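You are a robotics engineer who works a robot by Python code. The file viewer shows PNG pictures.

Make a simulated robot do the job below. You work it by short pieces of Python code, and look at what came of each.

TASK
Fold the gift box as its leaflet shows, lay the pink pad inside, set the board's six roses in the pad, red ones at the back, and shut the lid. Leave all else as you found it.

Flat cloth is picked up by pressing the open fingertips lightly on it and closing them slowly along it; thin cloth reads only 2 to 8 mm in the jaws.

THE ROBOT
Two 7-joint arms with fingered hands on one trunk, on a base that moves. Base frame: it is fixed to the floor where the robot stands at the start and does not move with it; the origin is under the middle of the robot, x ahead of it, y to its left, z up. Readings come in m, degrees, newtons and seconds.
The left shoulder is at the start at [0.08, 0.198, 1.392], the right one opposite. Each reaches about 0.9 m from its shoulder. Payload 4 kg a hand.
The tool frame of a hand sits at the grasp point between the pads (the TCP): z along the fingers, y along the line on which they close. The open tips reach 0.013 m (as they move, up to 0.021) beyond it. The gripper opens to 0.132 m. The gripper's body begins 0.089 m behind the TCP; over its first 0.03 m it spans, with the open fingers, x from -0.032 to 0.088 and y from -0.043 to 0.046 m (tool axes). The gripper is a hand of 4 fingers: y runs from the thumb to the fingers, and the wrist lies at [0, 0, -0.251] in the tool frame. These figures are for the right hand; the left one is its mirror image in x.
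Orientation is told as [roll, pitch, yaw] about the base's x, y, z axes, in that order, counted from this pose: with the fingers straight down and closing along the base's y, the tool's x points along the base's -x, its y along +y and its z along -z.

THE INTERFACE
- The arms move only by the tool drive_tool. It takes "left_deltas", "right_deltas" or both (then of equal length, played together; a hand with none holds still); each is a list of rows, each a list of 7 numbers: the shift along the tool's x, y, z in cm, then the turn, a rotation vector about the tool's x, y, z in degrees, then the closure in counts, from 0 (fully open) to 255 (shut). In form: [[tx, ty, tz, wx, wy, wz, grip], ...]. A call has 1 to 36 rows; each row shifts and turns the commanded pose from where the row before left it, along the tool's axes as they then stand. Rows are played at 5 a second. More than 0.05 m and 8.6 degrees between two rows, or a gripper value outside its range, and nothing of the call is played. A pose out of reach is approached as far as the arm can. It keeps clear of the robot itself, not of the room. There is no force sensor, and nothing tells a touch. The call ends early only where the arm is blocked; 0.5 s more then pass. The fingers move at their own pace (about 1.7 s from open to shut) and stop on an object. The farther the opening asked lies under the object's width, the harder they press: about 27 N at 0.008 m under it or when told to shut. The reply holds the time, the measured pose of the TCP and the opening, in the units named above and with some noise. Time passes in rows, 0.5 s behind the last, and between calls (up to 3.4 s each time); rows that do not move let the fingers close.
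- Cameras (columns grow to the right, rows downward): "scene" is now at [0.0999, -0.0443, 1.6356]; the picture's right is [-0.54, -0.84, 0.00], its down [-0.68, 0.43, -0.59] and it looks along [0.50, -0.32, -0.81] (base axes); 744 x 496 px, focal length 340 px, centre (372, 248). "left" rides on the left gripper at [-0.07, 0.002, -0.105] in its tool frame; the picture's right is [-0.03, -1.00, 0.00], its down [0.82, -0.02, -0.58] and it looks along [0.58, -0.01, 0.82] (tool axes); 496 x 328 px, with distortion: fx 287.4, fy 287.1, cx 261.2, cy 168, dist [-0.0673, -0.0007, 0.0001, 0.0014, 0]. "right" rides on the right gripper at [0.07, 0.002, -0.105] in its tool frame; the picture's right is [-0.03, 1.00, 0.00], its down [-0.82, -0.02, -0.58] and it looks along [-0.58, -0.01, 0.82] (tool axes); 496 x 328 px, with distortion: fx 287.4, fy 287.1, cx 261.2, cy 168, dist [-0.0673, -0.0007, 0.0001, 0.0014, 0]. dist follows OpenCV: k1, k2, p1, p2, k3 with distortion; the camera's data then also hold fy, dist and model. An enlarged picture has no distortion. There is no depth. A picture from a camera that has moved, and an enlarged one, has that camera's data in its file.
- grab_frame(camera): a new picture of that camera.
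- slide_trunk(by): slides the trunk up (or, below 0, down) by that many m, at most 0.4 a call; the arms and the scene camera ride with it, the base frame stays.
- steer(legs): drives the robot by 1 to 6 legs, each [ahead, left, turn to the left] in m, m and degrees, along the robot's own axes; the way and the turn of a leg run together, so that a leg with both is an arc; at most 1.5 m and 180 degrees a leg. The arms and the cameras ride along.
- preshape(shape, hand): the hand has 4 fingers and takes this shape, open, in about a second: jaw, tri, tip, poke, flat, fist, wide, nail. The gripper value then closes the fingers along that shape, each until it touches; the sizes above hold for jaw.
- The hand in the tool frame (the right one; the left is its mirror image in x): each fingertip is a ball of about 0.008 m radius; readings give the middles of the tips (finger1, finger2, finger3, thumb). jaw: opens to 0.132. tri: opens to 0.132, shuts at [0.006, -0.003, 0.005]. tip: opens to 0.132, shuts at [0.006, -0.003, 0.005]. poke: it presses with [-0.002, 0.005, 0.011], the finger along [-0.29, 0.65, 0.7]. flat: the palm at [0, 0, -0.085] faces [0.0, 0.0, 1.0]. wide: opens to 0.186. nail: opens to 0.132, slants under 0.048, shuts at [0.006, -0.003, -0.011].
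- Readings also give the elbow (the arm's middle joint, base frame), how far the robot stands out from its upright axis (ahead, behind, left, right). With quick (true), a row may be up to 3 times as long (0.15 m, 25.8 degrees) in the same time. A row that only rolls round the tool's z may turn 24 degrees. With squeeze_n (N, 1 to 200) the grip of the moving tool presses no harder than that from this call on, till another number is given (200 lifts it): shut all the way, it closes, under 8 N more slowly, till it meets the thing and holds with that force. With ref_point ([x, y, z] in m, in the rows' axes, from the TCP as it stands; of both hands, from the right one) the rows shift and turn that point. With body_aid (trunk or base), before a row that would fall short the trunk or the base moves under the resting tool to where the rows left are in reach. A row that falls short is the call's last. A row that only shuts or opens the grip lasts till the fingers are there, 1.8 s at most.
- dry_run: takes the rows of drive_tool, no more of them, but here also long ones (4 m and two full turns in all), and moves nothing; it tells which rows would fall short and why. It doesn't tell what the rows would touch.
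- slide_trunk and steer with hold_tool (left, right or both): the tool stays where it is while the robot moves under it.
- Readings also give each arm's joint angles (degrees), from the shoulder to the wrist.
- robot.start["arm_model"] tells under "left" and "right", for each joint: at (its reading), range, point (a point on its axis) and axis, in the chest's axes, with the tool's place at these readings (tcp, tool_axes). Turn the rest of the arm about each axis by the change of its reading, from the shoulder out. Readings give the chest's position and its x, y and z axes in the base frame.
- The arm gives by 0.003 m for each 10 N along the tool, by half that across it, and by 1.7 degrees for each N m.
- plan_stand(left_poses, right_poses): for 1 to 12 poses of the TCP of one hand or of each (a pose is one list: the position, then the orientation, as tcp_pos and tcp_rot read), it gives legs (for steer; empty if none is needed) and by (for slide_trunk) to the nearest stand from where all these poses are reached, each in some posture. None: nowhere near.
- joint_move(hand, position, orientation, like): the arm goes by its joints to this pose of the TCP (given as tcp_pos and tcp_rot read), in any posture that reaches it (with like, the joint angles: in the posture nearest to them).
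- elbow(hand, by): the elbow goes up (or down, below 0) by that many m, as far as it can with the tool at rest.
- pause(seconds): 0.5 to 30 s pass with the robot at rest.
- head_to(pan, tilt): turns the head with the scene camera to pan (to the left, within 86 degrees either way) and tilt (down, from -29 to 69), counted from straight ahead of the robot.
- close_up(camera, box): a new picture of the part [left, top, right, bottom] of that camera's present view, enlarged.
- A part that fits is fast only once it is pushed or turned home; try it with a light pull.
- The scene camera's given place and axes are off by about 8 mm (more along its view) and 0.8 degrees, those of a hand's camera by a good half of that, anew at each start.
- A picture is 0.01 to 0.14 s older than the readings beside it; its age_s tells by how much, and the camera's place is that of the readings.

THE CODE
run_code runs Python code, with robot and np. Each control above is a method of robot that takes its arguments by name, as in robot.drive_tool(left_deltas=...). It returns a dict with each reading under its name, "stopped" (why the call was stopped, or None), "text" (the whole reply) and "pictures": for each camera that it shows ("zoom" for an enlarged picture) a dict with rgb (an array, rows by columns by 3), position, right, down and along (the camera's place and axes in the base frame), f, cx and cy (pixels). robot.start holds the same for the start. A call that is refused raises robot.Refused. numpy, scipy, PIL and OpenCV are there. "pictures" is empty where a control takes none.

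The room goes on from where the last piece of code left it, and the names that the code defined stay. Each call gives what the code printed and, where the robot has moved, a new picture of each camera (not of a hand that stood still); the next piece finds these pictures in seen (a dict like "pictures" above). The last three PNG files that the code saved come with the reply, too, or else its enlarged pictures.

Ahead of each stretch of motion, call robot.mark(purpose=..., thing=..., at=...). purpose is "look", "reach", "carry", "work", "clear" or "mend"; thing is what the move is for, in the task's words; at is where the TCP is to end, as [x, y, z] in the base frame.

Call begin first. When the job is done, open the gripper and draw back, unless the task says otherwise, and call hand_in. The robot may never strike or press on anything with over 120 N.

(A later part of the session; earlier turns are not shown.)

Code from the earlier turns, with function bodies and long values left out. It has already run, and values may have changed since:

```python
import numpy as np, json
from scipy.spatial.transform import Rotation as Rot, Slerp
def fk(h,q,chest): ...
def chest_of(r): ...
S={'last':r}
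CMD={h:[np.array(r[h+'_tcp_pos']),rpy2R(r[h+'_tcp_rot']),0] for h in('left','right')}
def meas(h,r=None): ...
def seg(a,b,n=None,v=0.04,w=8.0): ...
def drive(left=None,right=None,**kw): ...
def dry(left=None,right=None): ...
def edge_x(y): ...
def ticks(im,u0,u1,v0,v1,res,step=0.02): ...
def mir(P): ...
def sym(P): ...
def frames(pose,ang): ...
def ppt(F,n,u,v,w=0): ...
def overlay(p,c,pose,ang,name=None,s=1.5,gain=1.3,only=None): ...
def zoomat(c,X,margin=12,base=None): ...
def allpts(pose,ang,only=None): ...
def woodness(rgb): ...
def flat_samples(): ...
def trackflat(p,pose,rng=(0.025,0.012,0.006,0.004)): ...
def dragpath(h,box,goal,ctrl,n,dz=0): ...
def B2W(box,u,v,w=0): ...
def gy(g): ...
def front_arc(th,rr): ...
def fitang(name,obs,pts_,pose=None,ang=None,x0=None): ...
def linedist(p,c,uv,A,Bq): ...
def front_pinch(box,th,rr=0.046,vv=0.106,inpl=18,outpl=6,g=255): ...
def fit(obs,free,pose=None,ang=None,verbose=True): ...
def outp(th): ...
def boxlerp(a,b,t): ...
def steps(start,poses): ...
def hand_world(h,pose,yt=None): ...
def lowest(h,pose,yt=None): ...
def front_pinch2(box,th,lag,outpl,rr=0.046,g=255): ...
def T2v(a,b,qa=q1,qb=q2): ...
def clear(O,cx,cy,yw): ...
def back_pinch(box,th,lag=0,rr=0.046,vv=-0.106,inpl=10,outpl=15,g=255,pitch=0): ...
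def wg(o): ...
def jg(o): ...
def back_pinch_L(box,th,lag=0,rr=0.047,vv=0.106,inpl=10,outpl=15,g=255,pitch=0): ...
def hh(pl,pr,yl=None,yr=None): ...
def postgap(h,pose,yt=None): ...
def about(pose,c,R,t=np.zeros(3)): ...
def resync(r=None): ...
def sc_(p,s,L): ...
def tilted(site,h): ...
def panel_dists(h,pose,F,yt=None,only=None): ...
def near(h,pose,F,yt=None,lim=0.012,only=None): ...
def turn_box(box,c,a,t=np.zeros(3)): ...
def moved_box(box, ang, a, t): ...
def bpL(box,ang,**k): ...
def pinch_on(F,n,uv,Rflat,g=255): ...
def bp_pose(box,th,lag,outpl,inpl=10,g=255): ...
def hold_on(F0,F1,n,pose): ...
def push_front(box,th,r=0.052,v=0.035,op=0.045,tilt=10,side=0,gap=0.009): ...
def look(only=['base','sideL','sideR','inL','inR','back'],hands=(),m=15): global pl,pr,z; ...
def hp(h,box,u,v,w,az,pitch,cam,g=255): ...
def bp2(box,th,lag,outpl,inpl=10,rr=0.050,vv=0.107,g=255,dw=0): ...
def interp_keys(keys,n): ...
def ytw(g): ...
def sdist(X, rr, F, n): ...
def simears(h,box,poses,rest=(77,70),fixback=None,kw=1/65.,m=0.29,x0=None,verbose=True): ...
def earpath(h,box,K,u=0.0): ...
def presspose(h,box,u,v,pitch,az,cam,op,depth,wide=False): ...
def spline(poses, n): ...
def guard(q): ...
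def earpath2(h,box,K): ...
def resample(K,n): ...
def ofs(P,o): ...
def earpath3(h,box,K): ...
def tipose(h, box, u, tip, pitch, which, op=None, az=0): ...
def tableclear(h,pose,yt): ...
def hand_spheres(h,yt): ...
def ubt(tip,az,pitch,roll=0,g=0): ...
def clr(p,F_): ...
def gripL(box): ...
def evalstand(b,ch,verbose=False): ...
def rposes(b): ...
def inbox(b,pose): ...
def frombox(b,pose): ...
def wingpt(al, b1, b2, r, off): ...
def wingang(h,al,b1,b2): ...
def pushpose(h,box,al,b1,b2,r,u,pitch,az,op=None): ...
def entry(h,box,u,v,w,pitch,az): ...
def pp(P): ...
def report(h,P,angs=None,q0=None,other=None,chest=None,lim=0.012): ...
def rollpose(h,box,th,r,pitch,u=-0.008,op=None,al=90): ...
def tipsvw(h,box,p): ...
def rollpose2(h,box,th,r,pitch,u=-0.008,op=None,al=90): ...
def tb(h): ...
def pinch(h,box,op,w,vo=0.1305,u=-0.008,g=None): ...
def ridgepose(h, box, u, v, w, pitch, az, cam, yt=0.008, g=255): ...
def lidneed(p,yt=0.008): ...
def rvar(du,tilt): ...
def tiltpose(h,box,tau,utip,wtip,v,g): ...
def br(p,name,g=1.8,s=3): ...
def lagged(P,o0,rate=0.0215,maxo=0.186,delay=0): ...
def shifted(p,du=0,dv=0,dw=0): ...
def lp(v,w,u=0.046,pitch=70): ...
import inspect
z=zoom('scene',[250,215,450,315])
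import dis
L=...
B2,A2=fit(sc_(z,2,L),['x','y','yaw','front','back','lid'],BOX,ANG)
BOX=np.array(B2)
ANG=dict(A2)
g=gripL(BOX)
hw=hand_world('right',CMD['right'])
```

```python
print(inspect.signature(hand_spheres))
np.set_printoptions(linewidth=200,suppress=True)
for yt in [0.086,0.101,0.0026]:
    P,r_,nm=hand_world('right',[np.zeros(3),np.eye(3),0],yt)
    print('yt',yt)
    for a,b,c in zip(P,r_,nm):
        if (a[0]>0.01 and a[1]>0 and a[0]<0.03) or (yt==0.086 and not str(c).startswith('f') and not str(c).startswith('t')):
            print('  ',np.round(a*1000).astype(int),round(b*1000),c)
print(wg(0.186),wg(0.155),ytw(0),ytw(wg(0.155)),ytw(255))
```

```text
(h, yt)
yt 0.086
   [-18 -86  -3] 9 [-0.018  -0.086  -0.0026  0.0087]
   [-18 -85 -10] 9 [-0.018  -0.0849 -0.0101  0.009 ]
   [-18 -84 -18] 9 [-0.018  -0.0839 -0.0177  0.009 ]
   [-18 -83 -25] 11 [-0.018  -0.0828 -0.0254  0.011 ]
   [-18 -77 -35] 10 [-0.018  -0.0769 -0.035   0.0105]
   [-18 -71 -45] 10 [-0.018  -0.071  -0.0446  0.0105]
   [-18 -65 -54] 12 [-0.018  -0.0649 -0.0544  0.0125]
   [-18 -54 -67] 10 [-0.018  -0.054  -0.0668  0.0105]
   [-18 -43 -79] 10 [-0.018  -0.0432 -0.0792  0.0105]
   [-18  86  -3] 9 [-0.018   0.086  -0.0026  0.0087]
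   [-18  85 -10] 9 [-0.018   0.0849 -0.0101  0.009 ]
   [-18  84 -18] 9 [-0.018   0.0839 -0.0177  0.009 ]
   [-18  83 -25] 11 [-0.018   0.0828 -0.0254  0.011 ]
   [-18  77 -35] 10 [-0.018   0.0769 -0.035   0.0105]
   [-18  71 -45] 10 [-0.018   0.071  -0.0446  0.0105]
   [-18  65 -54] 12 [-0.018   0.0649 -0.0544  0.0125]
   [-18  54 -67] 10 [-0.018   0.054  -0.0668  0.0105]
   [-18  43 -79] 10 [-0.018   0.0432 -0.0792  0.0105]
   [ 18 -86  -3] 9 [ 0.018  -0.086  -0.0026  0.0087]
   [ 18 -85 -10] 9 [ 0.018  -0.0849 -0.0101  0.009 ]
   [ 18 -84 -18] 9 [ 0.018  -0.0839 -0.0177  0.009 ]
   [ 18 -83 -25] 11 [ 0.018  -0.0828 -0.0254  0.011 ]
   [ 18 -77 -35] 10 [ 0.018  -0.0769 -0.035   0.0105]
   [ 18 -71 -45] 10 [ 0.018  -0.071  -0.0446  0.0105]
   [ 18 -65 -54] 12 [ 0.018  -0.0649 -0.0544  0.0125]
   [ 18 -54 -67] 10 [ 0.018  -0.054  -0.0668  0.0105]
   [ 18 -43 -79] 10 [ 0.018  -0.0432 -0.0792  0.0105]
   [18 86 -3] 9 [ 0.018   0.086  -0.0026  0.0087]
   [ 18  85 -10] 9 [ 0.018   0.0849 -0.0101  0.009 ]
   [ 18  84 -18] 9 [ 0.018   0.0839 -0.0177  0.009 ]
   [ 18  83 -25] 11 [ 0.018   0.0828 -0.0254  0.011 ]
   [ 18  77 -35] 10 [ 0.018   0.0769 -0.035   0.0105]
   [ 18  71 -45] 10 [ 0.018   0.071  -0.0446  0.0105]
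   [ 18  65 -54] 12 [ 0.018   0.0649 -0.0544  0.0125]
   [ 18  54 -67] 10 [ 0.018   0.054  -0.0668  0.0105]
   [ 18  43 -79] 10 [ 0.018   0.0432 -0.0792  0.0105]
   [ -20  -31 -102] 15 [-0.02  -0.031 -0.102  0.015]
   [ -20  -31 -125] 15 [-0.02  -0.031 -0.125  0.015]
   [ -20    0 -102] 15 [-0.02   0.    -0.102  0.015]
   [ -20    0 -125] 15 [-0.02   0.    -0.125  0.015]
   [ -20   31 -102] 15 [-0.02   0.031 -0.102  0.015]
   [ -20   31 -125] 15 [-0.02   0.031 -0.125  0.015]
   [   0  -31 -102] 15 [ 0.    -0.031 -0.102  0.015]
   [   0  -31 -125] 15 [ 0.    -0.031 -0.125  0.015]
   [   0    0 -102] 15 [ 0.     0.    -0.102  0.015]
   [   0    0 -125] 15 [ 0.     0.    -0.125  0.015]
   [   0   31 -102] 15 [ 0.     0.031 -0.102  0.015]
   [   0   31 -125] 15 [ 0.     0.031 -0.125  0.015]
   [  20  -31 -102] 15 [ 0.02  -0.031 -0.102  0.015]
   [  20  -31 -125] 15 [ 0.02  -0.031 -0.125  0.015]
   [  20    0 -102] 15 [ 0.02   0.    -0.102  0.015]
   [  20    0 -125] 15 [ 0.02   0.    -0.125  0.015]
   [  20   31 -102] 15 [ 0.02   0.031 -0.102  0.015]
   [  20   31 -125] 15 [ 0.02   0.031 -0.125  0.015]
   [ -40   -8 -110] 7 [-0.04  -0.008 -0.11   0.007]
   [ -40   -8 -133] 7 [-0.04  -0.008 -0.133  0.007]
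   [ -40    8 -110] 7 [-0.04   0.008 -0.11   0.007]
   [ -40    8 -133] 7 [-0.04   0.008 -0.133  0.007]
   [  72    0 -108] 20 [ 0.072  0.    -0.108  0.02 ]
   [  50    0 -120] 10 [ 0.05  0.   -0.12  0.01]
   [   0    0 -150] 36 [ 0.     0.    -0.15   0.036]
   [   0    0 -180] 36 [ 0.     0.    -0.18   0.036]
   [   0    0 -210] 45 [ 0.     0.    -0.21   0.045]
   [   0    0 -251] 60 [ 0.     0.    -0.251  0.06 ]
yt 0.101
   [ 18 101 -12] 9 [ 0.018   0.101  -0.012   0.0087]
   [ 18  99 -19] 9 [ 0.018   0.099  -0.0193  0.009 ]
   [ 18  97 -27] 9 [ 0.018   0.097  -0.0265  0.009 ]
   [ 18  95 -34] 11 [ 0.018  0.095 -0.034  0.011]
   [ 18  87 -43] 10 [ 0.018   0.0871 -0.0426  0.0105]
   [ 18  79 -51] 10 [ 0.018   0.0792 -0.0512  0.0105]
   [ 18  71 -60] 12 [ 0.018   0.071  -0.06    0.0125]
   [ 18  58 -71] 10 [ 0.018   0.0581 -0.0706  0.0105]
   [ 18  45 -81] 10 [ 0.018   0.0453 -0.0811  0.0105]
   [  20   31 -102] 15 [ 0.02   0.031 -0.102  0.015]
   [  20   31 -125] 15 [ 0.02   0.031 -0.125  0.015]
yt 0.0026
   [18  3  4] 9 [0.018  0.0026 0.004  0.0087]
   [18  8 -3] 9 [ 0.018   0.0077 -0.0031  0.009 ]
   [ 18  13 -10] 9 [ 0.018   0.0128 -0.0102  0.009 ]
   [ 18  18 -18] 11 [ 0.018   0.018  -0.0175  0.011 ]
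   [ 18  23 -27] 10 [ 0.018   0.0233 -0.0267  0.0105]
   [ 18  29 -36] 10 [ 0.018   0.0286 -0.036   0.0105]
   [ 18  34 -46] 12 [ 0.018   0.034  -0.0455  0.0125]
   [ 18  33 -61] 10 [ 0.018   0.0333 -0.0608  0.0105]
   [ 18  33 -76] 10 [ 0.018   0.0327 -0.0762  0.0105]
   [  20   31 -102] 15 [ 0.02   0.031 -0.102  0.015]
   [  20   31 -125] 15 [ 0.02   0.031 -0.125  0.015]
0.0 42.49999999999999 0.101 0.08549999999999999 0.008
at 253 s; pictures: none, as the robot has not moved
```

```python
def sideR(v,w=0.040,pitch=9,az=0,g=0,u=0.0): return hp('right',BOX,u,v,w,az,pitch,0,g)
c=CMD['right']; kS=sideR(0.100)
rel=Rot.from_matrix(c[1].T@kS[1]); print('turn',np.degrees(rel.magnitude()), np.round(rel.as_rotvec(degrees=True)))
def along(p,d,g=None): return [p[0]+p[1][:,2]*d,p[1],p[2] if g is None else g]
def mixR(Ra,Rb_,t): return Slerp([0,1],Rot.from_matrix([Ra,Rb_]))(t).as_matrix()
k1=along(shifted(c,0,0.008,0.003),-0.040)
k2=along(shifted(c,0,0.006,0.006),-0.090); k2[1]=mixR(c[1],kS[1],0.03)
k3=[B2W(BOX,np.array([-0.075,-0.175,0.115])) if False else sideR(0.175,0.118,u=-0.070)[0],mixR(c[1],kS[1],0.35),120]
k4=[sideR(0.215,0.085,u=-0.035)[0],mixR(c[1],kS[1],0.72),30]
k5=sideR(0.170,0.047,pitch=11); 
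k6=sideR(0.130,0.041)
P=spline([c,k1,k2,k3,k4,k5,k6,kS],32)
print(steps(c,P))
report('right',P,other=CMD['left'])
```

```text
turn 141.8010185590176 [-35.  92. 102.]
max step cm 3.2 deg 5.2
None
0 [0.552 0.705 0.826] [-29 -41  29 111  -1 -73 -37] e0.0 g-0.32 reach0.346 tab0.043 {'sideR': 11, 'topR': 11, 'inR': 10} hh 0.009
1 [0.532 0.706 0.849] [-32 -45  31 116   0 -79 -33] e0.0 g-0.37 reach0.318 tab0.071 {'sideR': 11, 'topR': 11} hh 0.003
2 [0.512 0.704 0.874] [-33 -49  34 121   3 -85 -30] e0.0 g-0.41 reach0.285 tab0.101 {} hh 0.003
3 [0.505 0.702 0.878] [-31 -50  35 122   8 -88 -29] e0.0 g-0.39 reach0.275 tab0.108 {} hh 0.004
4 [0.501 0.698 0.878] [-26 -51  37 123  16 -91 -30] e0.0 g-0.34 reach0.269 tab0.111 {} hh 0.005
5 [0.497 0.691 0.879] [-20 -51  39 122  23 -94 -31] e0.0 g-0.27 reach0.264 tab0.113 {} hh 0.007
6 [0.494 0.683 0.879] [-14 -52  42 122  31 -98 -32] e0.0 g-0.19 reach0.262 tab0.113 {} hh 0.011
7 [0.492 0.675 0.879] [  -8  -52   44  120   39 -103  -33] e0.0 g-0.10 reach0.262 tab0.111 {} hh 0.017
8 [0.49  0.666 0.88 ] [  -1  -52   47  117   47 -109  -32] e0.0 g-0.02 reach0.266 tab0.109 {} hh 0.023
9 [0.489 0.658 0.88 ] [   4  -52   51  114   54 -114  -30] e0.0 g0.06 reach0.272 tab0.107 {} hh 0.030
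10 [0.488 0.65  0.88 ] [   9  -51   55  109   61 -120  -28] e0.0 g0.13 reach0.281 tab0.106 {} hh 0.038
11 [0.488 0.644 0.88 ] [  13  -51   58  104   68 -125  -24] e0.0 g0.18 reach0.292 tab0.105 {} hh 0.040
12 [0.488 0.639 0.879] [  17  -51   62   99   74 -130  -20] e0.0 g0.22 reach0.305 tab0.104 {} hh 0.035
13 [0.49  0.633 0.878] [  20  -50   66   92   80 -135  -16] e0.0 g0.26 reach0.321 tab0.102 {} hh 0.029
14 [0.493 0.628 0.876] [  23  -48   69   85   85 -138  -13] e0.0 g0.29 reach0.339 tab0.100 {} hh 0.022
15 [0.496 0.622 0.873] [  25  -46   72   78   90 -142   -9] e0.0 g0.30 reach0.359 tab0.097 {} hh 0.016
16 [0.5   0.617 0.869] [  27  -44   74   71   94 -144   -5] e0.0 g0.31 reach0.380 tab0.095 {} hh 0.008
17 [0.504 0.613 0.865] [  29  -40   75   63   98 -147   -2] e0.0 g0.31 reach0.401 tab0.094 {} hh -0.001
18 [0.508 0.609 0.861] [  30  -37   76   56  101 -149    1] e0.0 g0.30 reach0.423 tab0.093 {} hh -0.009
19 [0.513 0.606 0.856] [  31  -33   76   49  104 -150    4] e0.0 g0.28 reach0.444 tab0.093 {} hh -0.008
20 [0.517 0.604 0.852] [  32  -29   75   42  107 -151    6] e0.0 g0.26 reach0.465 tab0.093 {} hh -0.002
21 [0.522 0.603 0.847] [  33  -25   73   36  109 -151    8] e0.0 g0.23 reach0.484 tab0.094 {} hh -0.003
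22 [0.526 0.604 0.843] [  33  -20   71   31  111 -151   11] e0.0 g0.19 reach0.502 tab0.091 {} hh -0.000
23 [0.532 0.606 0.838] [  34  -16   68   27  112 -151   12] e0.0 g0.15 reach0.520 tab0.085 {} hh -0.002
24 [0.538 0.61  0.833] [  34  -12   64   23  114 -149   14] e0.0 g0.11 reach0.537 tab0.076 {} hh -0.007
25 [0.544 0.616 0.827] [  33   -8   60   20  115 -148   15] e0.0 g0.08 reach0.553 tab0.065 {} hh -0.006
26 [0.55  0.623 0.822] [  33   -4   55   17  116 -145   15] e0.0 g0.04 reach0.568 tab0.052 {} hh 0.003
27 [0.555 0.632 0.816] [  32   -1   51   15  117 -143   16] e0.0 g0.01 reach0.580 tab0.040 {} hh 0.012
28 [0.557 0.642 0.811] [  32    1   47   13  118 -141   16] e0.0 g-0.01 reach0.591 tab0.029 {} hh 0.019
29 [0.558 0.658 0.806] [  30    2   45   13  118 -138   16] e0.0 g-0.02 reach0.595 tab0.020 {} hh 0.018
30 [0.559 0.689 0.803] [  26   -1   45   15  118 -134   13] e0.0 g0.00 reach0.593 tab0.014 {} hh 0.011
31 [0.559 0.717 0.802] [  22   -4   46   17  118 -129   12] e0.0 g0.03 reach0.587 tab0.013 {'front': 4, 'back': 6, 'lid': 11, 'earBR': 7, 'earFR': 5, 'sideR': 9, 'wingR': 9} hh 0.003
at 253 s; pictures: none, as the robot has not moved
```

```python
def H(u,v,w,az,pitch,cam,op,h='right'): return hp(h,BOX,u,v,w,az,pitch,cam,wg(op))
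print(np.round(inbox(BOX,c)[0],4), np.degrees(Rot.from_matrix(c[1].T@H(0,0.1,0.04,90,47,180,0.04)[1]).magnitude()))
k1=along(shifted(c,0,0.006,0.001),-0.040)
k2=along(shifted(c,-0.002,0.002,0.002),-0.088)
k3=H(-0.075,0.175,0.112,65,46,142,0.05)
k4=H(-0.058,0.222,0.090,38,34,85,0.085)
k5=H(-0.022,0.205,0.062,14,20,28,0.165)
k6=H(0.0,0.155,0.044,4,11,3,0.186)
kS=H(0.0,0.104,0.040,2,9,0,0.186)
P=spline([c,k1,k2,k3,k4,k5,k6,kS],30)
steps(c,P)
report('right',P,other=CMD['left'])
print(dry(right=P))
```

```text
[ 0.0101 -0.1188  0.0435] 1.6305329896810643
max step cm 3.5 deg 5.9
0 [0.548 0.704 0.829] [-29 -42  29 112  -1 -74 -37] e0.0 g-0.32 reach0.343 tab0.046 {'inR': 9} hh 0.010
1 [0.525 0.703 0.855] [-33 -46  31 118  -1 -79 -33] e0.0 g-0.39 reach0.309 tab0.079 {} hh 0.006
2 [0.506 0.699 0.872] [-35 -50  32 123  -1 -81 -30] e0.0 g-0.44 reach0.285 tab0.102 {} hh 0.012
3 [0.498 0.69  0.873] [-28 -53  31 126   5 -75 -35] e0.0 g-0.38 reach0.273 tab0.106 {} hh 0.019
4 [0.491 0.676 0.873] [-17 -56  29 128  15 -70 -46] e0.0 g-0.24 reach0.265 tab0.108 {} hh 0.032
5 [0.486 0.661 0.874] [ -2 -57  28 130  31 -70 -61] e0.0 g-0.03 reach0.262 tab0.110 {} hh 0.047
6 [0.483 0.647 0.874] [ 12 -57  28 129  46 -76 -71] e0.0 g0.18 reach0.266 tab0.110 {} hh 0.060
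7 [0.483 0.638 0.874] [ 22 -56  30 127  58 -85 -73] e0.0 g0.31 reach0.272 tab0.107 {} hh 0.064
8 [0.484 0.63  0.872] [ 29 -54  32 123  66 -93 -71] e0.0 g0.39 reach0.282 tab0.101 {} hh 0.063
9 [0.486 0.621 0.87 ] [  35  -52   35  119   74 -101  -67] e0.0 g0.45 reach0.295 tab0.095 {} hh 0.060
10 [0.488 0.614 0.867] [  39  -50   37  114   80 -108  -62] e0.0 g0.48 reach0.311 tab0.088 {} hh 0.056
11 [0.49  0.607 0.863] [  42  -48   39  109   86 -113  -57] e0.0 g0.50 reach0.328 tab0.080 {} hh 0.052
12 [0.493 0.601 0.859] [  45  -46   40  104   91 -118  -52] e0.0 g0.50 reach0.346 tab0.073 {} hh 0.049
13 [0.496 0.598 0.856] [  46  -44   42   99   95 -121  -47] e0.0 g0.50 reach0.363 tab0.067 {} hh 0.047
14 [0.499 0.596 0.852] [  47  -42   42   95   99 -123  -43] e0.0 g0.49 reach0.380 tab0.062 {} hh 0.044
15 [0.502 0.597 0.849] [  47  -40   44   90  101 -126  -36] e0.0 g0.47 reach0.393 tab0.059 {} hh 0.038
16 [0.505 0.597 0.846] [  46  -38   45   86  103 -129  -30] e0.0 g0.44 reach0.407 tab0.058 {} hh 0.032
17 [0.509 0.598 0.843] [  45  -36   47   81  106 -132  -23] e0.0 g0.41 reach0.421 tab0.058 {} hh 0.025
18 [0.513 0.6   0.84 ] [  44  -33   48   76  108 -134  -17] e0.0 g0.38 reach0.437 tab0.060 {} hh 0.019
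19 [0.517 0.602 0.837] [  43  -31   48   71  110 -136  -12] e0.0 g0.35 reach0.452 tab0.063 {} hh 0.014
20 [0.522 0.604 0.834] [  43  -28   48   67  112 -137   -7] e0.0 g0.32 reach0.469 tab0.067 {} hh 0.010
21 [0.526 0.606 0.831] [  42  -25   48   62  114 -138   -2] e0.0 g0.29 reach0.485 tab0.071 {} hh 0.008
22 [0.531 0.609 0.827] [  41  -23   48   57  116 -139    2] e0.0 g0.25 reach0.501 tab0.074 {} hh 0.011
23 [0.536 0.613 0.824] [  40  -19   47   52  118 -140    6] e0.0 g0.21 reach0.518 tab0.063 {} hh 0.014
24 [0.541 0.618 0.82 ] [  39  -16   45   47  119 -140   10] e0.0 g0.17 reach0.534 tab0.053 {} hh 0.004
25 [0.548 0.628 0.815] [  36  -12   43   42  120 -140   14] e0.0 g0.12 reach0.550 tab0.042 {} hh -0.001
26 [0.554 0.64  0.811] [  34   -8   41   37  120 -139   17] e0.0 g0.08 reach0.565 tab0.032 {} hh 0.007
27 [0.558 0.656 0.807] [  31   -5   39   34  121 -138   19] e0.0 g0.04 reach0.578 tab0.023 {} hh 0.012
28 [0.559 0.678 0.804] [  28   -4   37   32  121 -136   20] e0.0 g0.03 reach0.583 tab0.017 {} hh 0.008
29 [0.559 0.713 0.802] [  23   -5   36   33  120 -130   19] e0.0 g0.03 reach0.583 tab0.013 {'front': 5, 'back': 7, 'earBR': 8, 'earFR': 6, 'sideR': 10, 'wingR': 11} hh 0.005
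right hand would fall short: row 7, 8, 9, 10, 11, 12, 13, 14, 15, 17, 18, 19, 20, 21, 22, 23, 24 (row 7: the arm would meet the robot's body; short by 0.009 m and 4.0 degrees; another posture of the arm reaches the last pose; with body_aid the robot looks for a place from which the rows are in reach)
right fingertips at the last pose, as now bent (base frame): [[0.594, 0.72, 0.819], [0.588, 0.713, 0.783], [0.53, 0.716, 0.784], [0.531, 0.722, 0.819]]
{'stopped': None, 'text': "right hand would fall short: row 7, 8, 9, 10, 11, 12, 13, 14, 15, 17, 18, 19, 20, 21, 22, 23, 24 (row 7: the arm would meet the robot's body; short by 0.009 m and 4.0 degrees; another posture of the arm reaches the last pose; with body_aid the robot looks for a place from which the rows are in reach)\nright fingertips at the last pose, as now bent (base frame): [[0.594, 0.72, 0.819], [0.588, 0.713, 0.783], [0.53, 0.716, 0.784], [0.531, 0.722, 0.819]]", 'right hand would fall short': "row 7, 8, 9, 10, 11, 12, 13, 14, 15, 17, 18, 19, 20, 21, 22, 23, 24 (row 7: the arm would meet the robot's body; short by 0.009 m and 4.0 degrees; another posture of the arm reaches the last pose; with body_aid the robot looks for a place from which the rows are in reach)", 'right fingertips at the last pose, as now bent (base frame)': [[0.594, 0.72, 0.819], [0.588, 0.713, 0.783], [0.53, 0.716, 0.784], [0.531, 0.722, 0.819]], 'pictures': {}}
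at 253 s; pictures: scene
```

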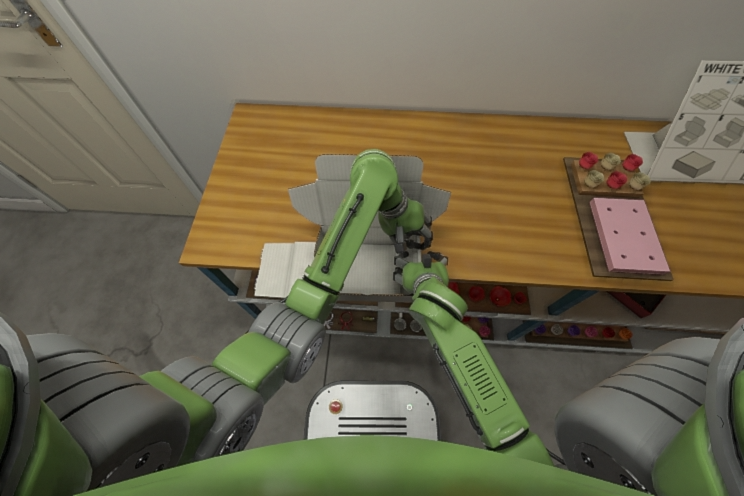

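```python
k3=H(-0.052,0.180,0.112,72,56,155,0.045)
k4=H(-0.020,0.248,0.092,30,52,90,0.07)
k5=H(-0.004,0.232,0.064,7,27,28,0.15)
k6=H(0.0,0.165,0.044,3,11,1,0.186)
kS=H(0.0,0.104,0.040,2,9,0,0.186)
P=spline([c,k1,k2,k3,k4,k5,k6,kS],30)
steps(c,P)
report('right',P,other=CMD['left'])
_=dry(right=P)
```

```text
max step cm 3.5 deg 5.7
0 [0.549 0.704 0.828] [-29 -41  29 112  -1 -73 -37] e0.0 g-0.32 reach0.343 tab0.045 {'inR': 9} hh 0.010
1 [0.525 0.703 0.853] [-33 -46  31 118  -1 -78 -33] e0.0 g-0.39 reach0.311 tab0.077 {} hh 0.007
2 [0.507 0.7   0.872] [-35 -50  32 122  -1 -82 -30] e0.0 g-0.44 reach0.286 tab0.102 {} hh 0.011
3 [0.506 0.686 0.873] [-25 -51  33 124   9 -81 -38] e0.0 g-0.34 reach0.275 tab0.102 {} hh 0.015
4 [0.506 0.662 0.874] [-11 -52  34 125  23 -83 -49] e0.0 g-0.15 reach0.268 tab0.102 {} hh 0.033
5 [0.506 0.641 0.874] [  2 -51  37 123  37 -90 -57] e0.0 g0.02 reach0.268 tab0.102 {} hh 0.044
6 [0.507 0.627 0.873] [ 11 -50  40 120  47 -98 -58] e0.0 g0.14 reach0.274 tab0.100 {} hh 0.041
7 [0.51  0.613 0.871] [  18  -48   43  116   56 -105  -56] e0.0 g0.23 reach0.286 tab0.096 {} hh 0.035
8 [0.516 0.599 0.868] [  24  -46   46  110   64 -112  -54] e0.0 g0.29 reach0.304 tab0.088 {} hh 0.031
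9 [0.522 0.588 0.865] [  28  -43   49  103   71 -118  -50] e0.0 g0.32 reach0.325 tab0.080 {} hh 0.029
10 [0.528 0.578 0.861] [  31  -40   52   96   76 -123  -45] e0.0 g0.33 reach0.347 tab0.071 {} hh 0.028
11 [0.533 0.572 0.857] [  33  -37   54   90   81 -127  -41] e0.0 g0.33 reach0.368 tab0.063 {} hh 0.028
12 [0.537 0.57  0.854] [  35  -35   55   84   86 -130  -37] e0.0 g0.32 reach0.387 tab0.056 {} hh 0.027
13 [0.539 0.57  0.851] [  35  -33   57   79   89 -132  -31] e0.0 g0.31 reach0.403 tab0.048 {} hh 0.024
14 [0.541 0.57  0.848] [  36  -31   58   73   92 -135  -26] e0.0 g0.30 reach0.419 tab0.042 {} hh 0.023
15 [0.543 0.571 0.845] [  36  -29   59   68   95 -137  -21] e0.0 g0.28 reach0.435 tab0.038 {} hh 0.018
16 [0.545 0.572 0.843] [  36  -27   60   62   98 -139  -17] e0.0 g0.27 reach0.450 tab0.035 {} hh 0.013
17 [0.547 0.574 0.84 ] [  37  -24   60   57  101 -140  -13] e0.0 g0.25 reach0.466 tab0.034 {} hh 0.010
18 [0.548 0.576 0.837] [  37  -22   60   52  103 -141   -9] e0.0 g0.23 reach0.481 tab0.036 {} hh 0.010
19 [0.55  0.578 0.834] [  37  -20   60   47  106 -142   -5] e0.0 g0.20 reach0.495 tab0.039 {} hh 0.011
20 [0.551 0.581 0.831] [  38  -17   59   43  108 -142   -2] e0.0 g0.18 reach0.509 tab0.044 {} hh 0.016
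21 [0.552 0.583 0.828] [  38  -15   58   38  110 -143    1] e0.0 g0.16 reach0.523 tab0.051 {} hh 0.015
22 [0.553 0.587 0.825] [  38  -12   56   34  112 -143    4] e0.0 g0.13 reach0.537 tab0.056 {} hh 0.015
23 [0.554 0.593 0.821] [  38   -9   54   29  114 -143    8] e0.0 g0.10 reach0.550 tab0.057 {} hh 0.013
24 [0.556 0.604 0.817] [  37   -7   52   26  115 -142   10] e0.0 g0.07 reach0.562 tab0.050 {} hh 0.011
25 [0.557 0.618 0.813] [  35   -5   50   23  116 -141   12] e0.0 g0.05 reach0.572 tab0.039 {} hh 0.012
26 [0.557 0.634 0.809] [  33   -3   48   20  117 -139   15] e0.0 g0.03 reach0.580 tab0.029 {} hh 0.018
27 [0.558 0.652 0.806] [  31   -2   46   18  119 -137   17] e0.0 g0.02 reach0.587 tab0.021 {} hh 0.021
28 [0.559 0.679 0.804] [  28   -4   45   19  118 -134   15] e0.0 g0.03 reach0.586 tab0.017 {} hh 0.010
29 [0.559 0.713 0.802] [  23   -6   46   21  118 -128   13] e0.0 g0.04 reach0.583 tab0.013 {'front': 5, 'back': 7, 'earBR': 8, 'earFR': 6, 'sideR': 10, 'wingR': 11} hh 0.005
right hand would fall short: row 7, 8, 9, 10, 11, 12, 13, 15, 16, 17, 18, 19, 20, 21, 22, 23, 24 (row 7: the arm would meet the robot's body; short by 0.013 m and 5.0 degrees; another posture of the arm reaches the last pose; with body_aid the robot looks for a place from which the rows are in reach)
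right fingertips at the last pose, as now bent (base frame): [[0.594, 0.719, 0.819], [0.588, 0.713, 0.784], [0.53, 0.716, 0.784], [0.531, 0.722, 0.82]]
at 253 s; pictures: scene
```

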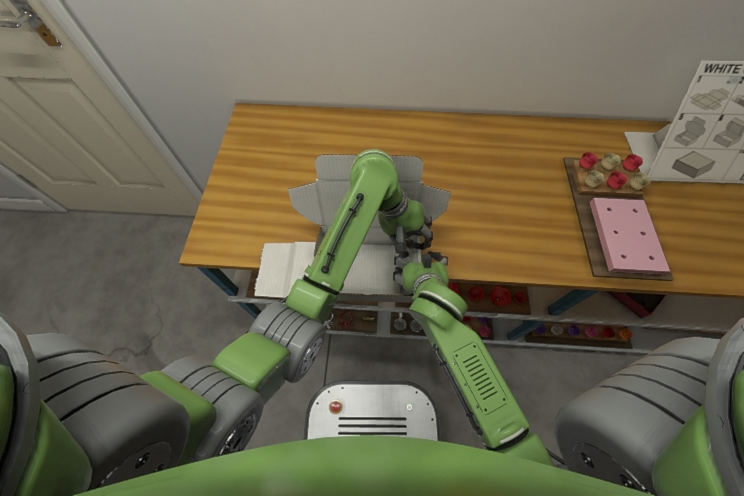

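```python
r=S['last']; print([k for k in r.keys()])
print({k:r[k] for k in r if 'elbow' in k or 'chest' in k or 'stands' in k})
dis.dis(guard)
ch=chest_of(r); print(ch)
q=np.array(r['right_joints'] if 'right_joints' in r else r[[k for k in r if 'joint' in k and 'right' in k][0]],float)
out=fk('right',q,ch); print(len(out)); print(out)
```

```text
['stopped', 'text', 'time', 'left_tcp_pos', 'left_tcp_rot', 'left_opening', 'left_shape', 'left_fingertips', 'left_joint angles', 'left_elbow', 'right_tcp_pos', 'right_tcp_rot', 'right_opening', 'right_shape', 'right_fingertips', 'right_joint angles', 'right_elbow', "right joints allow a turn about the tool's z of", 'trunk travel left (down, up)', 'robot x, y, heading', 'stands out', 'chest position', 'chest axes', 'head pan, tilt', 'pictures']
{'left_elbow': [0.3398, 0.937, 1.0044], 'right_elbow': [0.1204, 0.56, 0.9881], 'stands out': [0.528, 0.275, 0.289, 0.319], 'chest position': [0.1281, 0.8014, 1.2935], 'chest axes': [[1.0, 0.0087, 0.0026], [-0.0087, 1.0, 0.0001], [-0.0026, -0.0001, 1.0]]}
  1           RESUME                   0
              LOAD_GLOBAL              0 (np)
              LOAD_ATTR                3 (sin + NULL|self)
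              LOAD_GLOBAL              0 (np)
              LOAD_ATTR                5 (radians + NULL|self)
              LOAD_FAST                0 (q)
              LOAD_CONST               1 (1)
              BINARY_SUBSCR
              UNARY_NEGATIVE
              CALL                     1
              CALL                     1
              LOAD_GLOBAL              0 (np)
              LOAD_ATTR                3 (sin + NULL|self)
              LOAD_GLOBAL              0 (np)
              LOAD_ATTR                5 (radians + NULL|self)
              LOAD_FAST                0 (q)
              LOAD_CONST               2 (0)
              BINARY_SUBSCR
              CALL                     1
              CALL                     1
              BINARY_OP                5 (*)
              RETURN_VALUE
(array([0.1281, 0.8014, 1.2935]), array([[ 1.    , -0.0087, -0.0026],
       [ 0.0087,  1.    , -0.0001],
       [ 0.0026,  0.0001,  1.    ]]))
3
(array([0.5638, 0.7   , 0.8087]), array([[-0.7287, -0.0121,  0.6848],
       [-0.0048,  0.9999,  0.0125],
       [-0.6849,  0.0058, -0.7286]]), array([[0.2069, 0.6059, 1.3942],
       [0.2074, 0.6058, 1.2942],
       [0.1144, 0.559 , 1.1623],
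       [0.1167, 0.5598, 0.9906],
       [0.2075, 0.6049, 0.9667],
       [0.3917, 0.6968, 0.9919],
       [0.4397, 0.6977, 0.9409]]))
at 253 s; pictures: none, as the robot has not moved
```

```python
from scipy.optimize import least_squares
def swivel(h,q,dz):
    ch=chest_of(S['last']); p,R,J=fk(h,q,ch); z0=J[3][2]
    qq=np.array(q,float)
    for t in np.linspace(0,1,8)[1:]:
        q1=qq.copy()
        def f(x):
            p2,R2,J2=fk(h,x,ch)
            return np.r_[(p2-p)*100,Rot.from_matrix(R.T@R2).as_rotvec()*10,(J2[3][2]-z0-dz*t)*100,(x-q1)*1e-4]
        x0=qq.copy(); x0[0]+=(-3 if h=='right' else 3); x0[2]+=(3 if h=='right' else -3)
        qq=least_squares(f,x0).x
    return qq,fk(h,qq,ch)[2][3]
for dz in [0.03,0.06]:
    q2,e=swivel('right',q,dz); print(dz,np.round(q2),np.round(e,3))
q2,e=swivel('right',q,0.05)
report('right',P,q0=q2,other=CMD['left'])
```

```text
0.03 [-26. -52.  50.  93.  -5. -62. -40.] [0.118 0.56  1.021]
0.06 [-26. -62.  67.  80.  -8. -56. -39.] [0.122 0.562 1.051]
0 [0.549 0.704 0.828] [-29 -63  64  89  -7 -62 -36] e0.0 g-0.43 reach0.343 tab0.045 {'inR': 9} hh 0.010
1 [0.525 0.703 0.853] [-33 -65  59  99  -7 -69 -32] e0.0 g-0.49 reach0.311 tab0.077 {} hh 0.007
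2 [0.507 0.7   0.872] [-35 -65  54 109  -5 -74 -29] e0.0 g-0.52 reach0.286 tab0.102 {} hh 0.011
3 [0.506 0.686 0.873] [-25 -65  53 112   6 -74 -39] e0.0 g-0.39 reach0.275 tab0.102 {} hh 0.015
4 [0.506 0.662 0.874] [-11 -65  52 114  20 -76 -52] e0.0 g-0.18 reach0.268 tab0.102 {} hh 0.033
5 [0.506 0.641 0.874] [  2 -65  55 112  34 -83 -61] e0.0 g0.03 reach0.268 tab0.102 {} hh 0.044
6 [0.507 0.627 0.873] [ 11 -63  58 109  44 -90 -63] e0.0 g0.16 reach0.274 tab0.100 {} hh 0.041
7 [0.51  0.613 0.871] [ 18 -61  61 104  53 -97 -63] e0.0 g0.27 reach0.286 tab0.096 {} hh 0.035
8 [0.516 0.599 0.868] [  24  -58   65   97   60 -104  -60] e0.0 g0.34 reach0.304 tab0.088 {} hh 0.031
9 [0.522 0.588 0.865] [  28  -55   68   90   66 -110  -57] e0.0 g0.38 reach0.325 tab0.080 {} hh 0.029
10 [0.528 0.578 0.861] [  31  -51   70   83   72 -115  -53] e0.0 g0.40 reach0.347 tab0.071 {} hh 0.028
11 [0.533 0.572 0.857] [  33  -48   71   76   76 -119  -49] e0.0 g0.40 reach0.368 tab0.063 {} hh 0.028
12 [0.537 0.57  0.854] [  35  -44   73   70   80 -122  -45] e0.0 g0.40 reach0.387 tab0.056 {} hh 0.027
13 [0.539 0.57  0.851] [  35  -42   74   64   83 -125  -40] e0.0 g0.38 reach0.403 tab0.048 {} hh 0.024
14 [0.541 0.57  0.848] [  36  -39   75   58   86 -127  -35] e0.0 g0.36 reach0.419 tab0.042 {} hh 0.023
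15 [0.543 0.571 0.845] [  36  -36   75   53   89 -129  -30] e0.0 g0.34 reach0.435 tab0.038 {} hh 0.018
16 [0.545 0.572 0.843] [  36  -33   75   47   92 -131  -26] e0.0 g0.32 reach0.450 tab0.035 {} hh 0.013
17 [0.547 0.574 0.84 ] [  37  -30   75   42   95 -133  -22] e0.0 g0.30 reach0.466 tab0.034 {} hh 0.010
18 [0.548 0.576 0.837] [  37  -26   74   37   97 -134  -18] e0.0 g0.27 reach0.481 tab0.036 {} hh 0.010
19 [0.55  0.578 0.834] [  37  -23   73   32  100 -135  -14] e0.0 g0.24 reach0.495 tab0.039 {} hh 0.011
20 [0.551 0.581 0.831] [  38  -20   71   27  102 -136  -11] e0.0 g0.21 reach0.509 tab0.044 {} hh 0.016
21 [0.552 0.583 0.828] [  38  -17   69   23  104 -136   -8] e0.0 g0.18 reach0.523 tab0.051 {} hh 0.015
22 [0.553 0.587 0.825] [  38  -13   67   19  106 -137   -5] e0.0 g0.14 reach0.537 tab0.056 {} hh 0.015
23 [0.554 0.593 0.821] [  38  -10   64   15  108 -137   -1] e0.0 g0.10 reach0.550 tab0.057 {} hh 0.013
24 [0.556 0.604 0.817] [  37   -7   61   11  109 -137    2] e0.0 g0.07 reach0.562 tab0.050 {} hh 0.011
25 [0.557 0.618 0.813] [  35   -4   58    8  111 -136    4] e0.0 g0.04 reach0.572 tab0.039 {} hh 0.012
26 [0.557 0.634 0.809] [  33   -2   56    6  112 -135    6] e0.0 g0.02 reach0.580 tab0.029 {} hh 0.018
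27 [0.558 0.652 0.806] [  31   -1   53    4  114 -133    9] e0.0 g0.00 reach0.587 tab0.021 {} hh 0.021
28 [0.559 0.679 0.804] [  28   -3   53    5  115 -130    8] e0.0 g0.02 reach0.586 tab0.017 {} hh 0.010
29 [0.559 0.713 0.802] [  23   -5   54    6  115 -125    6] e0.0 g0.04 reach0.583 tab0.013 {'front': 5, 'back': 7, 'earBR': 8, 'earFR': 6, 'sideR': 10, 'wingR': 11} hh 0.005
at 253 s; pictures: none, as the robot has not moved
```

```python
k2=along(shifted(c,0.002,0.000,0.004),-0.084)
k3=H(-0.050,0.185,0.108,98,64,186,0.043)
k4=H(-0.025,0.240,0.094,15,72,88,0.06)
k5=H(-0.004,0.245,0.072,0,38,40,0.13)
k6=H(0.0,0.178,0.047,2,13,4,0.186)
P=spline([c,k1,k2,k3,k4,k5,k6,kS],32)
steps(c,P)
report('right',P,other=CMD['left'])
_=dry(right=P)
```

```text
max step cm 3.5 deg 5.5
0 [0.549 0.704 0.827] [-29 -41  29 112  -1 -73 -37] e0.0 g-0.32 reach0.345 tab0.044 {'inR': 9} hh 0.011
1 [0.529 0.703 0.852] [-32 -46  31 117  -1 -78 -33] e0.0 g-0.38 reach0.313 tab0.075 {} hh 0.005
2 [0.514 0.697 0.871] [-33 -49  32 122   0 -81 -32] e0.0 g-0.42 reach0.289 tab0.098 {} hh 0.008
3 [0.511 0.682 0.871] [-28 -49  36 121   8 -89 -35] e0.0 g-0.35 reach0.282 tab0.101 {'topR': 10, 'inR': 10} hh 0.014
4 [0.509 0.657 0.87 ] [-20 -49  39 120  16 -97 -40] e0.0 g-0.26 reach0.277 tab0.103 {} hh 0.027
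5 [0.508 0.636 0.87 ] [ -13  -48   43  117   24 -106  -42] e0.0 g-0.17 reach0.278 tab0.103 {} hh 0.043
6 [0.509 0.623 0.869] [  -6  -47   46  114   32 -111  -43] e0.0 g-0.08 reach0.282 tab0.104 {} hh 0.041
7 [0.511 0.611 0.868] [   1  -46   50  110   41 -117  -43] e0.0 g0.01 reach0.291 tab0.100 {} hh 0.036
8 [0.516 0.6   0.865] [   7  -44   53  105   49 -123  -42] e0.0 g0.08 reach0.306 tab0.094 {} hh 0.032
9 [0.521 0.591 0.863] [  12  -42   57   98   57 -128  -40] e0.0 g0.13 reach0.324 tab0.087 {} hh 0.027
10 [0.526 0.583 0.86 ] [  15  -39   61   90   64 -133  -36] e0.0 g0.17 reach0.345 tab0.081 {} hh 0.023
11 [0.53  0.579 0.857] [  18  -37   64   83   70 -138  -33] e0.0 g0.19 reach0.366 tab0.074 {} hh 0.019
12 [0.533 0.577 0.855] [  20  -35   66   76   75 -141  -29] e0.0 g0.20 reach0.384 tab0.068 {} hh 0.016
13 [0.536 0.576 0.852] [  22  -33   68   70   79 -142  -26] e0.0 g0.21 reach0.401 tab0.062 {} hh 0.011
14 [0.539 0.575 0.85 ] [  24  -30   69   64   83 -143  -23] e0.0 g0.21 reach0.417 tab0.055 {} hh 0.008
15 [0.542 0.574 0.848] [  26  -28   70   58   87 -144  -20] e0.0 g0.21 reach0.433 tab0.049 {} hh 0.006
16 [0.544 0.574 0.845] [  28  -26   70   53   90 -145  -18] e0.0 g0.20 reach0.449 tab0.043 {} hh 0.006
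17 [0.547 0.573 0.843] [  30  -23   70   48   94 -145  -15] e0.0 g0.19 reach0.465 tab0.039 {} hh 0.006
18 [0.549 0.573 0.84 ] [  31  -21   69   43   97 -146  -13] e0.0 g0.18 reach0.480 tab0.035 {} hh 0.002
19 [0.551 0.573 0.838] [  33  -18   68   39   99 -146  -11] e0.0 g0.17 reach0.494 tab0.034 {} hh 0.002
20 [0.552 0.572 0.835] [  34  -15   66   34  102 -145   -9] e0.0 g0.15 reach0.508 tab0.034 {} hh 0.005
21 [0.553 0.573 0.832] [  35  -13   65   30  104 -146   -7] e0.0 g0.13 reach0.522 tab0.038 {} hh 0.011
22 [0.554 0.575 0.829] [  35  -10   63   25  106 -146   -4] e0.0 g0.10 reach0.535 tab0.043 {} hh 0.011
23 [0.555 0.58  0.826] [  35   -7   62   22  107 -145   -1] e0.0 g0.07 reach0.546 tab0.050 {} hh 0.008
24 [0.555 0.588 0.823] [  35   -5   60   18  109 -145    1] e0.0 g0.05 reach0.556 tab0.052 {} hh 0.005
25 [0.556 0.597 0.82 ] [  35   -3   58   16  110 -143    4] e0.0 g0.03 reach0.564 tab0.053 {} hh 0.004
26 [0.557 0.607 0.817] [  35   -2   56   13  112 -142    6] e0.0 g0.02 reach0.572 tab0.050 {} hh 0.006
27 [0.557 0.619 0.813] [  34   -1   54   12  113 -140    8] e0.0 g0.01 reach0.578 tab0.040 {} hh 0.012
28 [0.558 0.633 0.81 ] [  33   -1   52   10  114 -138   10] e0.0 g0.01 reach0.583 tab0.031 {} hh 0.018
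29 [0.558 0.649 0.807] [  31   -1   51    9  115 -136   10] e0.0 g0.01 reach0.586 tab0.024 {} hh 0.017
30 [0.559 0.679 0.805] [  28   -4   51   10  116 -132   10] e0.0 g0.03 reach0.584 tab0.018 {} hh 0.007
31 [0.559 0.713 0.802] [  23   -6   51   12  116 -126    9] e0.0 g0.04 reach0.583 tab0.013 {'front': 5, 'back': 7, 'earBR': 8, 'earFR': 6, 'sideR': 10, 'wingR': 11} hh 0.005
every row is in reach
right fingertips at the last pose, as now bent (base frame): [[0.594, 0.72, 0.819], [0.588, 0.713, 0.784], [0.53, 0.716, 0.784], [0.531, 0.722, 0.819]]
at 253 s; pictures: scene
```

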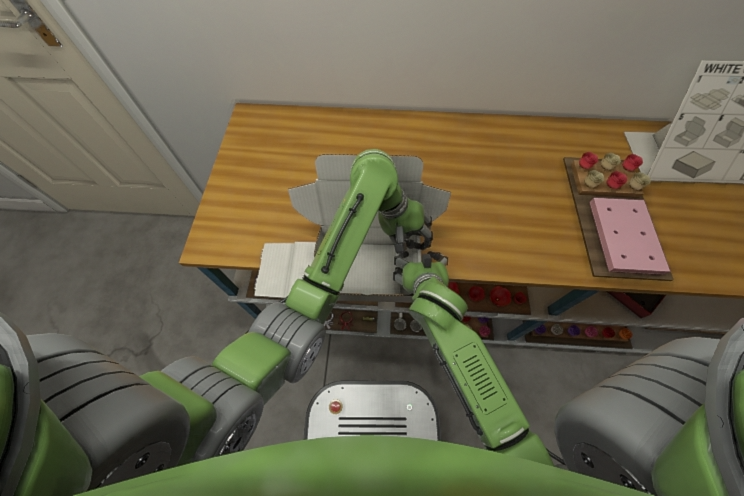

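```python
Lm=meas('left'); 
def hh2(pl,yl,pr,yr):
    A,ra,na=hand_world('left',pl,yl); B,rb,nb=hand_world('right',pr,yr)
    D=np.linalg.norm(A[:,None]-B[None],axis=2)-ra[:,None]-rb[None]
    i,j=np.unravel_index(D.argmin(),D.shape)
    return round(float(D[i,j]),4),np.round(na[i][:3]*1000).astype(int),np.round(nb[j][:3]*1000).astype(int)
for i in range(0,32,1):
    print(i,hh2([Lm[0],Lm[1],255],0.004,P[i],ytw(P[i][2])))
```

```text
0 (0.01, array([-18, -18, -18]), array([-18,  29,   5]))
1 (0.0171, array([ -72,    0, -108]), array([-18,  40, -62]))
2 (0.0143, array([ -72,    0, -108]), array([-18,  44, -47]))
3 (0.0161, array([ -72,    0, -108]), array([-18,  44, -47]))
4 (0.0277, array([ -72,    0, -108]), array([-18,  44, -47]))
5 (0.0423, array([ -72,    0, -108]), array([-18,  44, -47]))
6 (0.049, array([-18,  34, -46]), array([-18,  38, -17]))
7 (0.0508, array([-18,  34, -46]), array([-18,  39, -17]))
8 (0.0537, array([-18,  34, -46]), array([-18,  40, -17]))
9 (0.0573, array([-18,  34, -46]), array([-18,  41, -17]))
10 (0.0611, array([-18,  34, -46]), array([-18,  42, -17]))
11 (0.0642, array([-18,  34, -46]), array([-18,  43, -17]))
12 (0.0653, array([-18,  34, -46]), array([-18,  45, -17]))
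13 (0.0658, array([-18,  34, -46]), array([ 18,  49, -17]))
14 (0.0624, array([-18,  34, -46]), array([ 18,  52, -17]))
15 (0.059, array([-18,  23, -27]), array([18, 52,  5]))
16 (0.0557, array([-18,  23, -27]), array([18, 56,  5]))
17 (0.0538, array([-18,  23, -27]), array([18, 60,  5]))
18 (0.0534, array([-18,  34, -46]), array([18, 63,  5]))
19 (0.0547, array([-18,  34, -46]), array([18, 67,  5]))
20 (0.0579, array([-18,  34, -46]), array([18, 71,  5]))
21 (0.0625, array([-18,  34, -46]), array([18, 75,  4]))
22 (0.0645, array([ 18,  34, -46]), array([18, 78,  2]))
23 (0.0653, array([ 18,  23, -27]), array([18, 82,  0]))
24 (0.0648, array([ 18,  18, -18]), array([18, 85, -2]))
25 (0.0634, array([ 18,  18, -18]), array([18, 89, -4]))
26 (0.0619, array([ 18,  18, -18]), array([18, 92, -7]))
27 (0.0607, array([ 18,  18, -18]), array([18, 96, -9]))
28 (0.0602, array([ 18,  18, -18]), array([ 18,  99, -11]))
29 (0.0518, array([18,  4,  4]), array([ 18, 101, -12]))
30 (0.0322, array([18,  4,  4]), array([ 18, 101, -12]))
31 (0.0189, array([18,  4,  4]), array([ 18,  87, -43]))
at 253 s; pictures: none, as the robot has not moved
```

```python
k4=H(-0.025,0.228,0.094,15,72,88,0.06)
k5=H(-0.004,0.228,0.070,0,38,40,0.135)
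k6=H(0.0,0.185,0.048,1,14,6,0.186)
k7=H(0.0,0.150,0.041,1,9,0,0.186)
P=spline([c,k1,k2,k3,k4,k5,k6,k7],28)
steps(c,P)
d=dry(right=P)
if 'every row is in reach' in d['text']:
    Lp=seg(CMD['left'],lp(-0.114,0.074,pitch=67),n=5)
    robot.mark(purpose='reach',thing='gift box (front and back walls)',at=list(k7[0]))
    r=drive(left=Lp,right=P)
    print(tb('left'),tb('right'))
    look(only=['base','front','back','sideR','inR'],hands=('right',))
```

```text
max step cm 3.7 deg 6.0
every row is in reach
right fingertips at the last pose, as now bent (base frame): [[0.593, 0.674, 0.82], [0.588, 0.667, 0.785], [0.53, 0.67, 0.785], [0.53, 0.675, 0.82]]
t 259.3 stopped: None base [0.1339, 0.8006, 0.2] chest z 1.2912
  left [0.6061 0.6979 0.8464] [23.2, 0.1, 179.2] open 0.0 | err mm [ 1.1 -4.1  4.9] deg 0.3 q [-27.5, 7.5, 26.2, 76.9, 63.5, -123.1, -15.7]
  right [0.5583 0.6655 0.8036] [-1.2, 80.8, -93.4] open 0.1834 | err mm [-0.1 -1.8  0.7] deg 0.3 q [29.5, -1.7, 46.1, 15.3, 119.9, -137.8, 16.4]
[[ 0.0293 -0.1286  0.0823]
 [ 0.0653 -0.1311  0.082 ]
 [ 0.0649 -0.1212  0.084 ]
 [ 0.0291 -0.1198  0.0843]] [[ 0.0991 -0.1616  0.0611]
 [ 0.1007 -0.1681  0.0258]
 [-0.1012 -0.1642  0.0257]
 [-0.1007 -0.1608  0.0617]]
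at 259 s; pictures: scene, right, left, a.png, c.png
```

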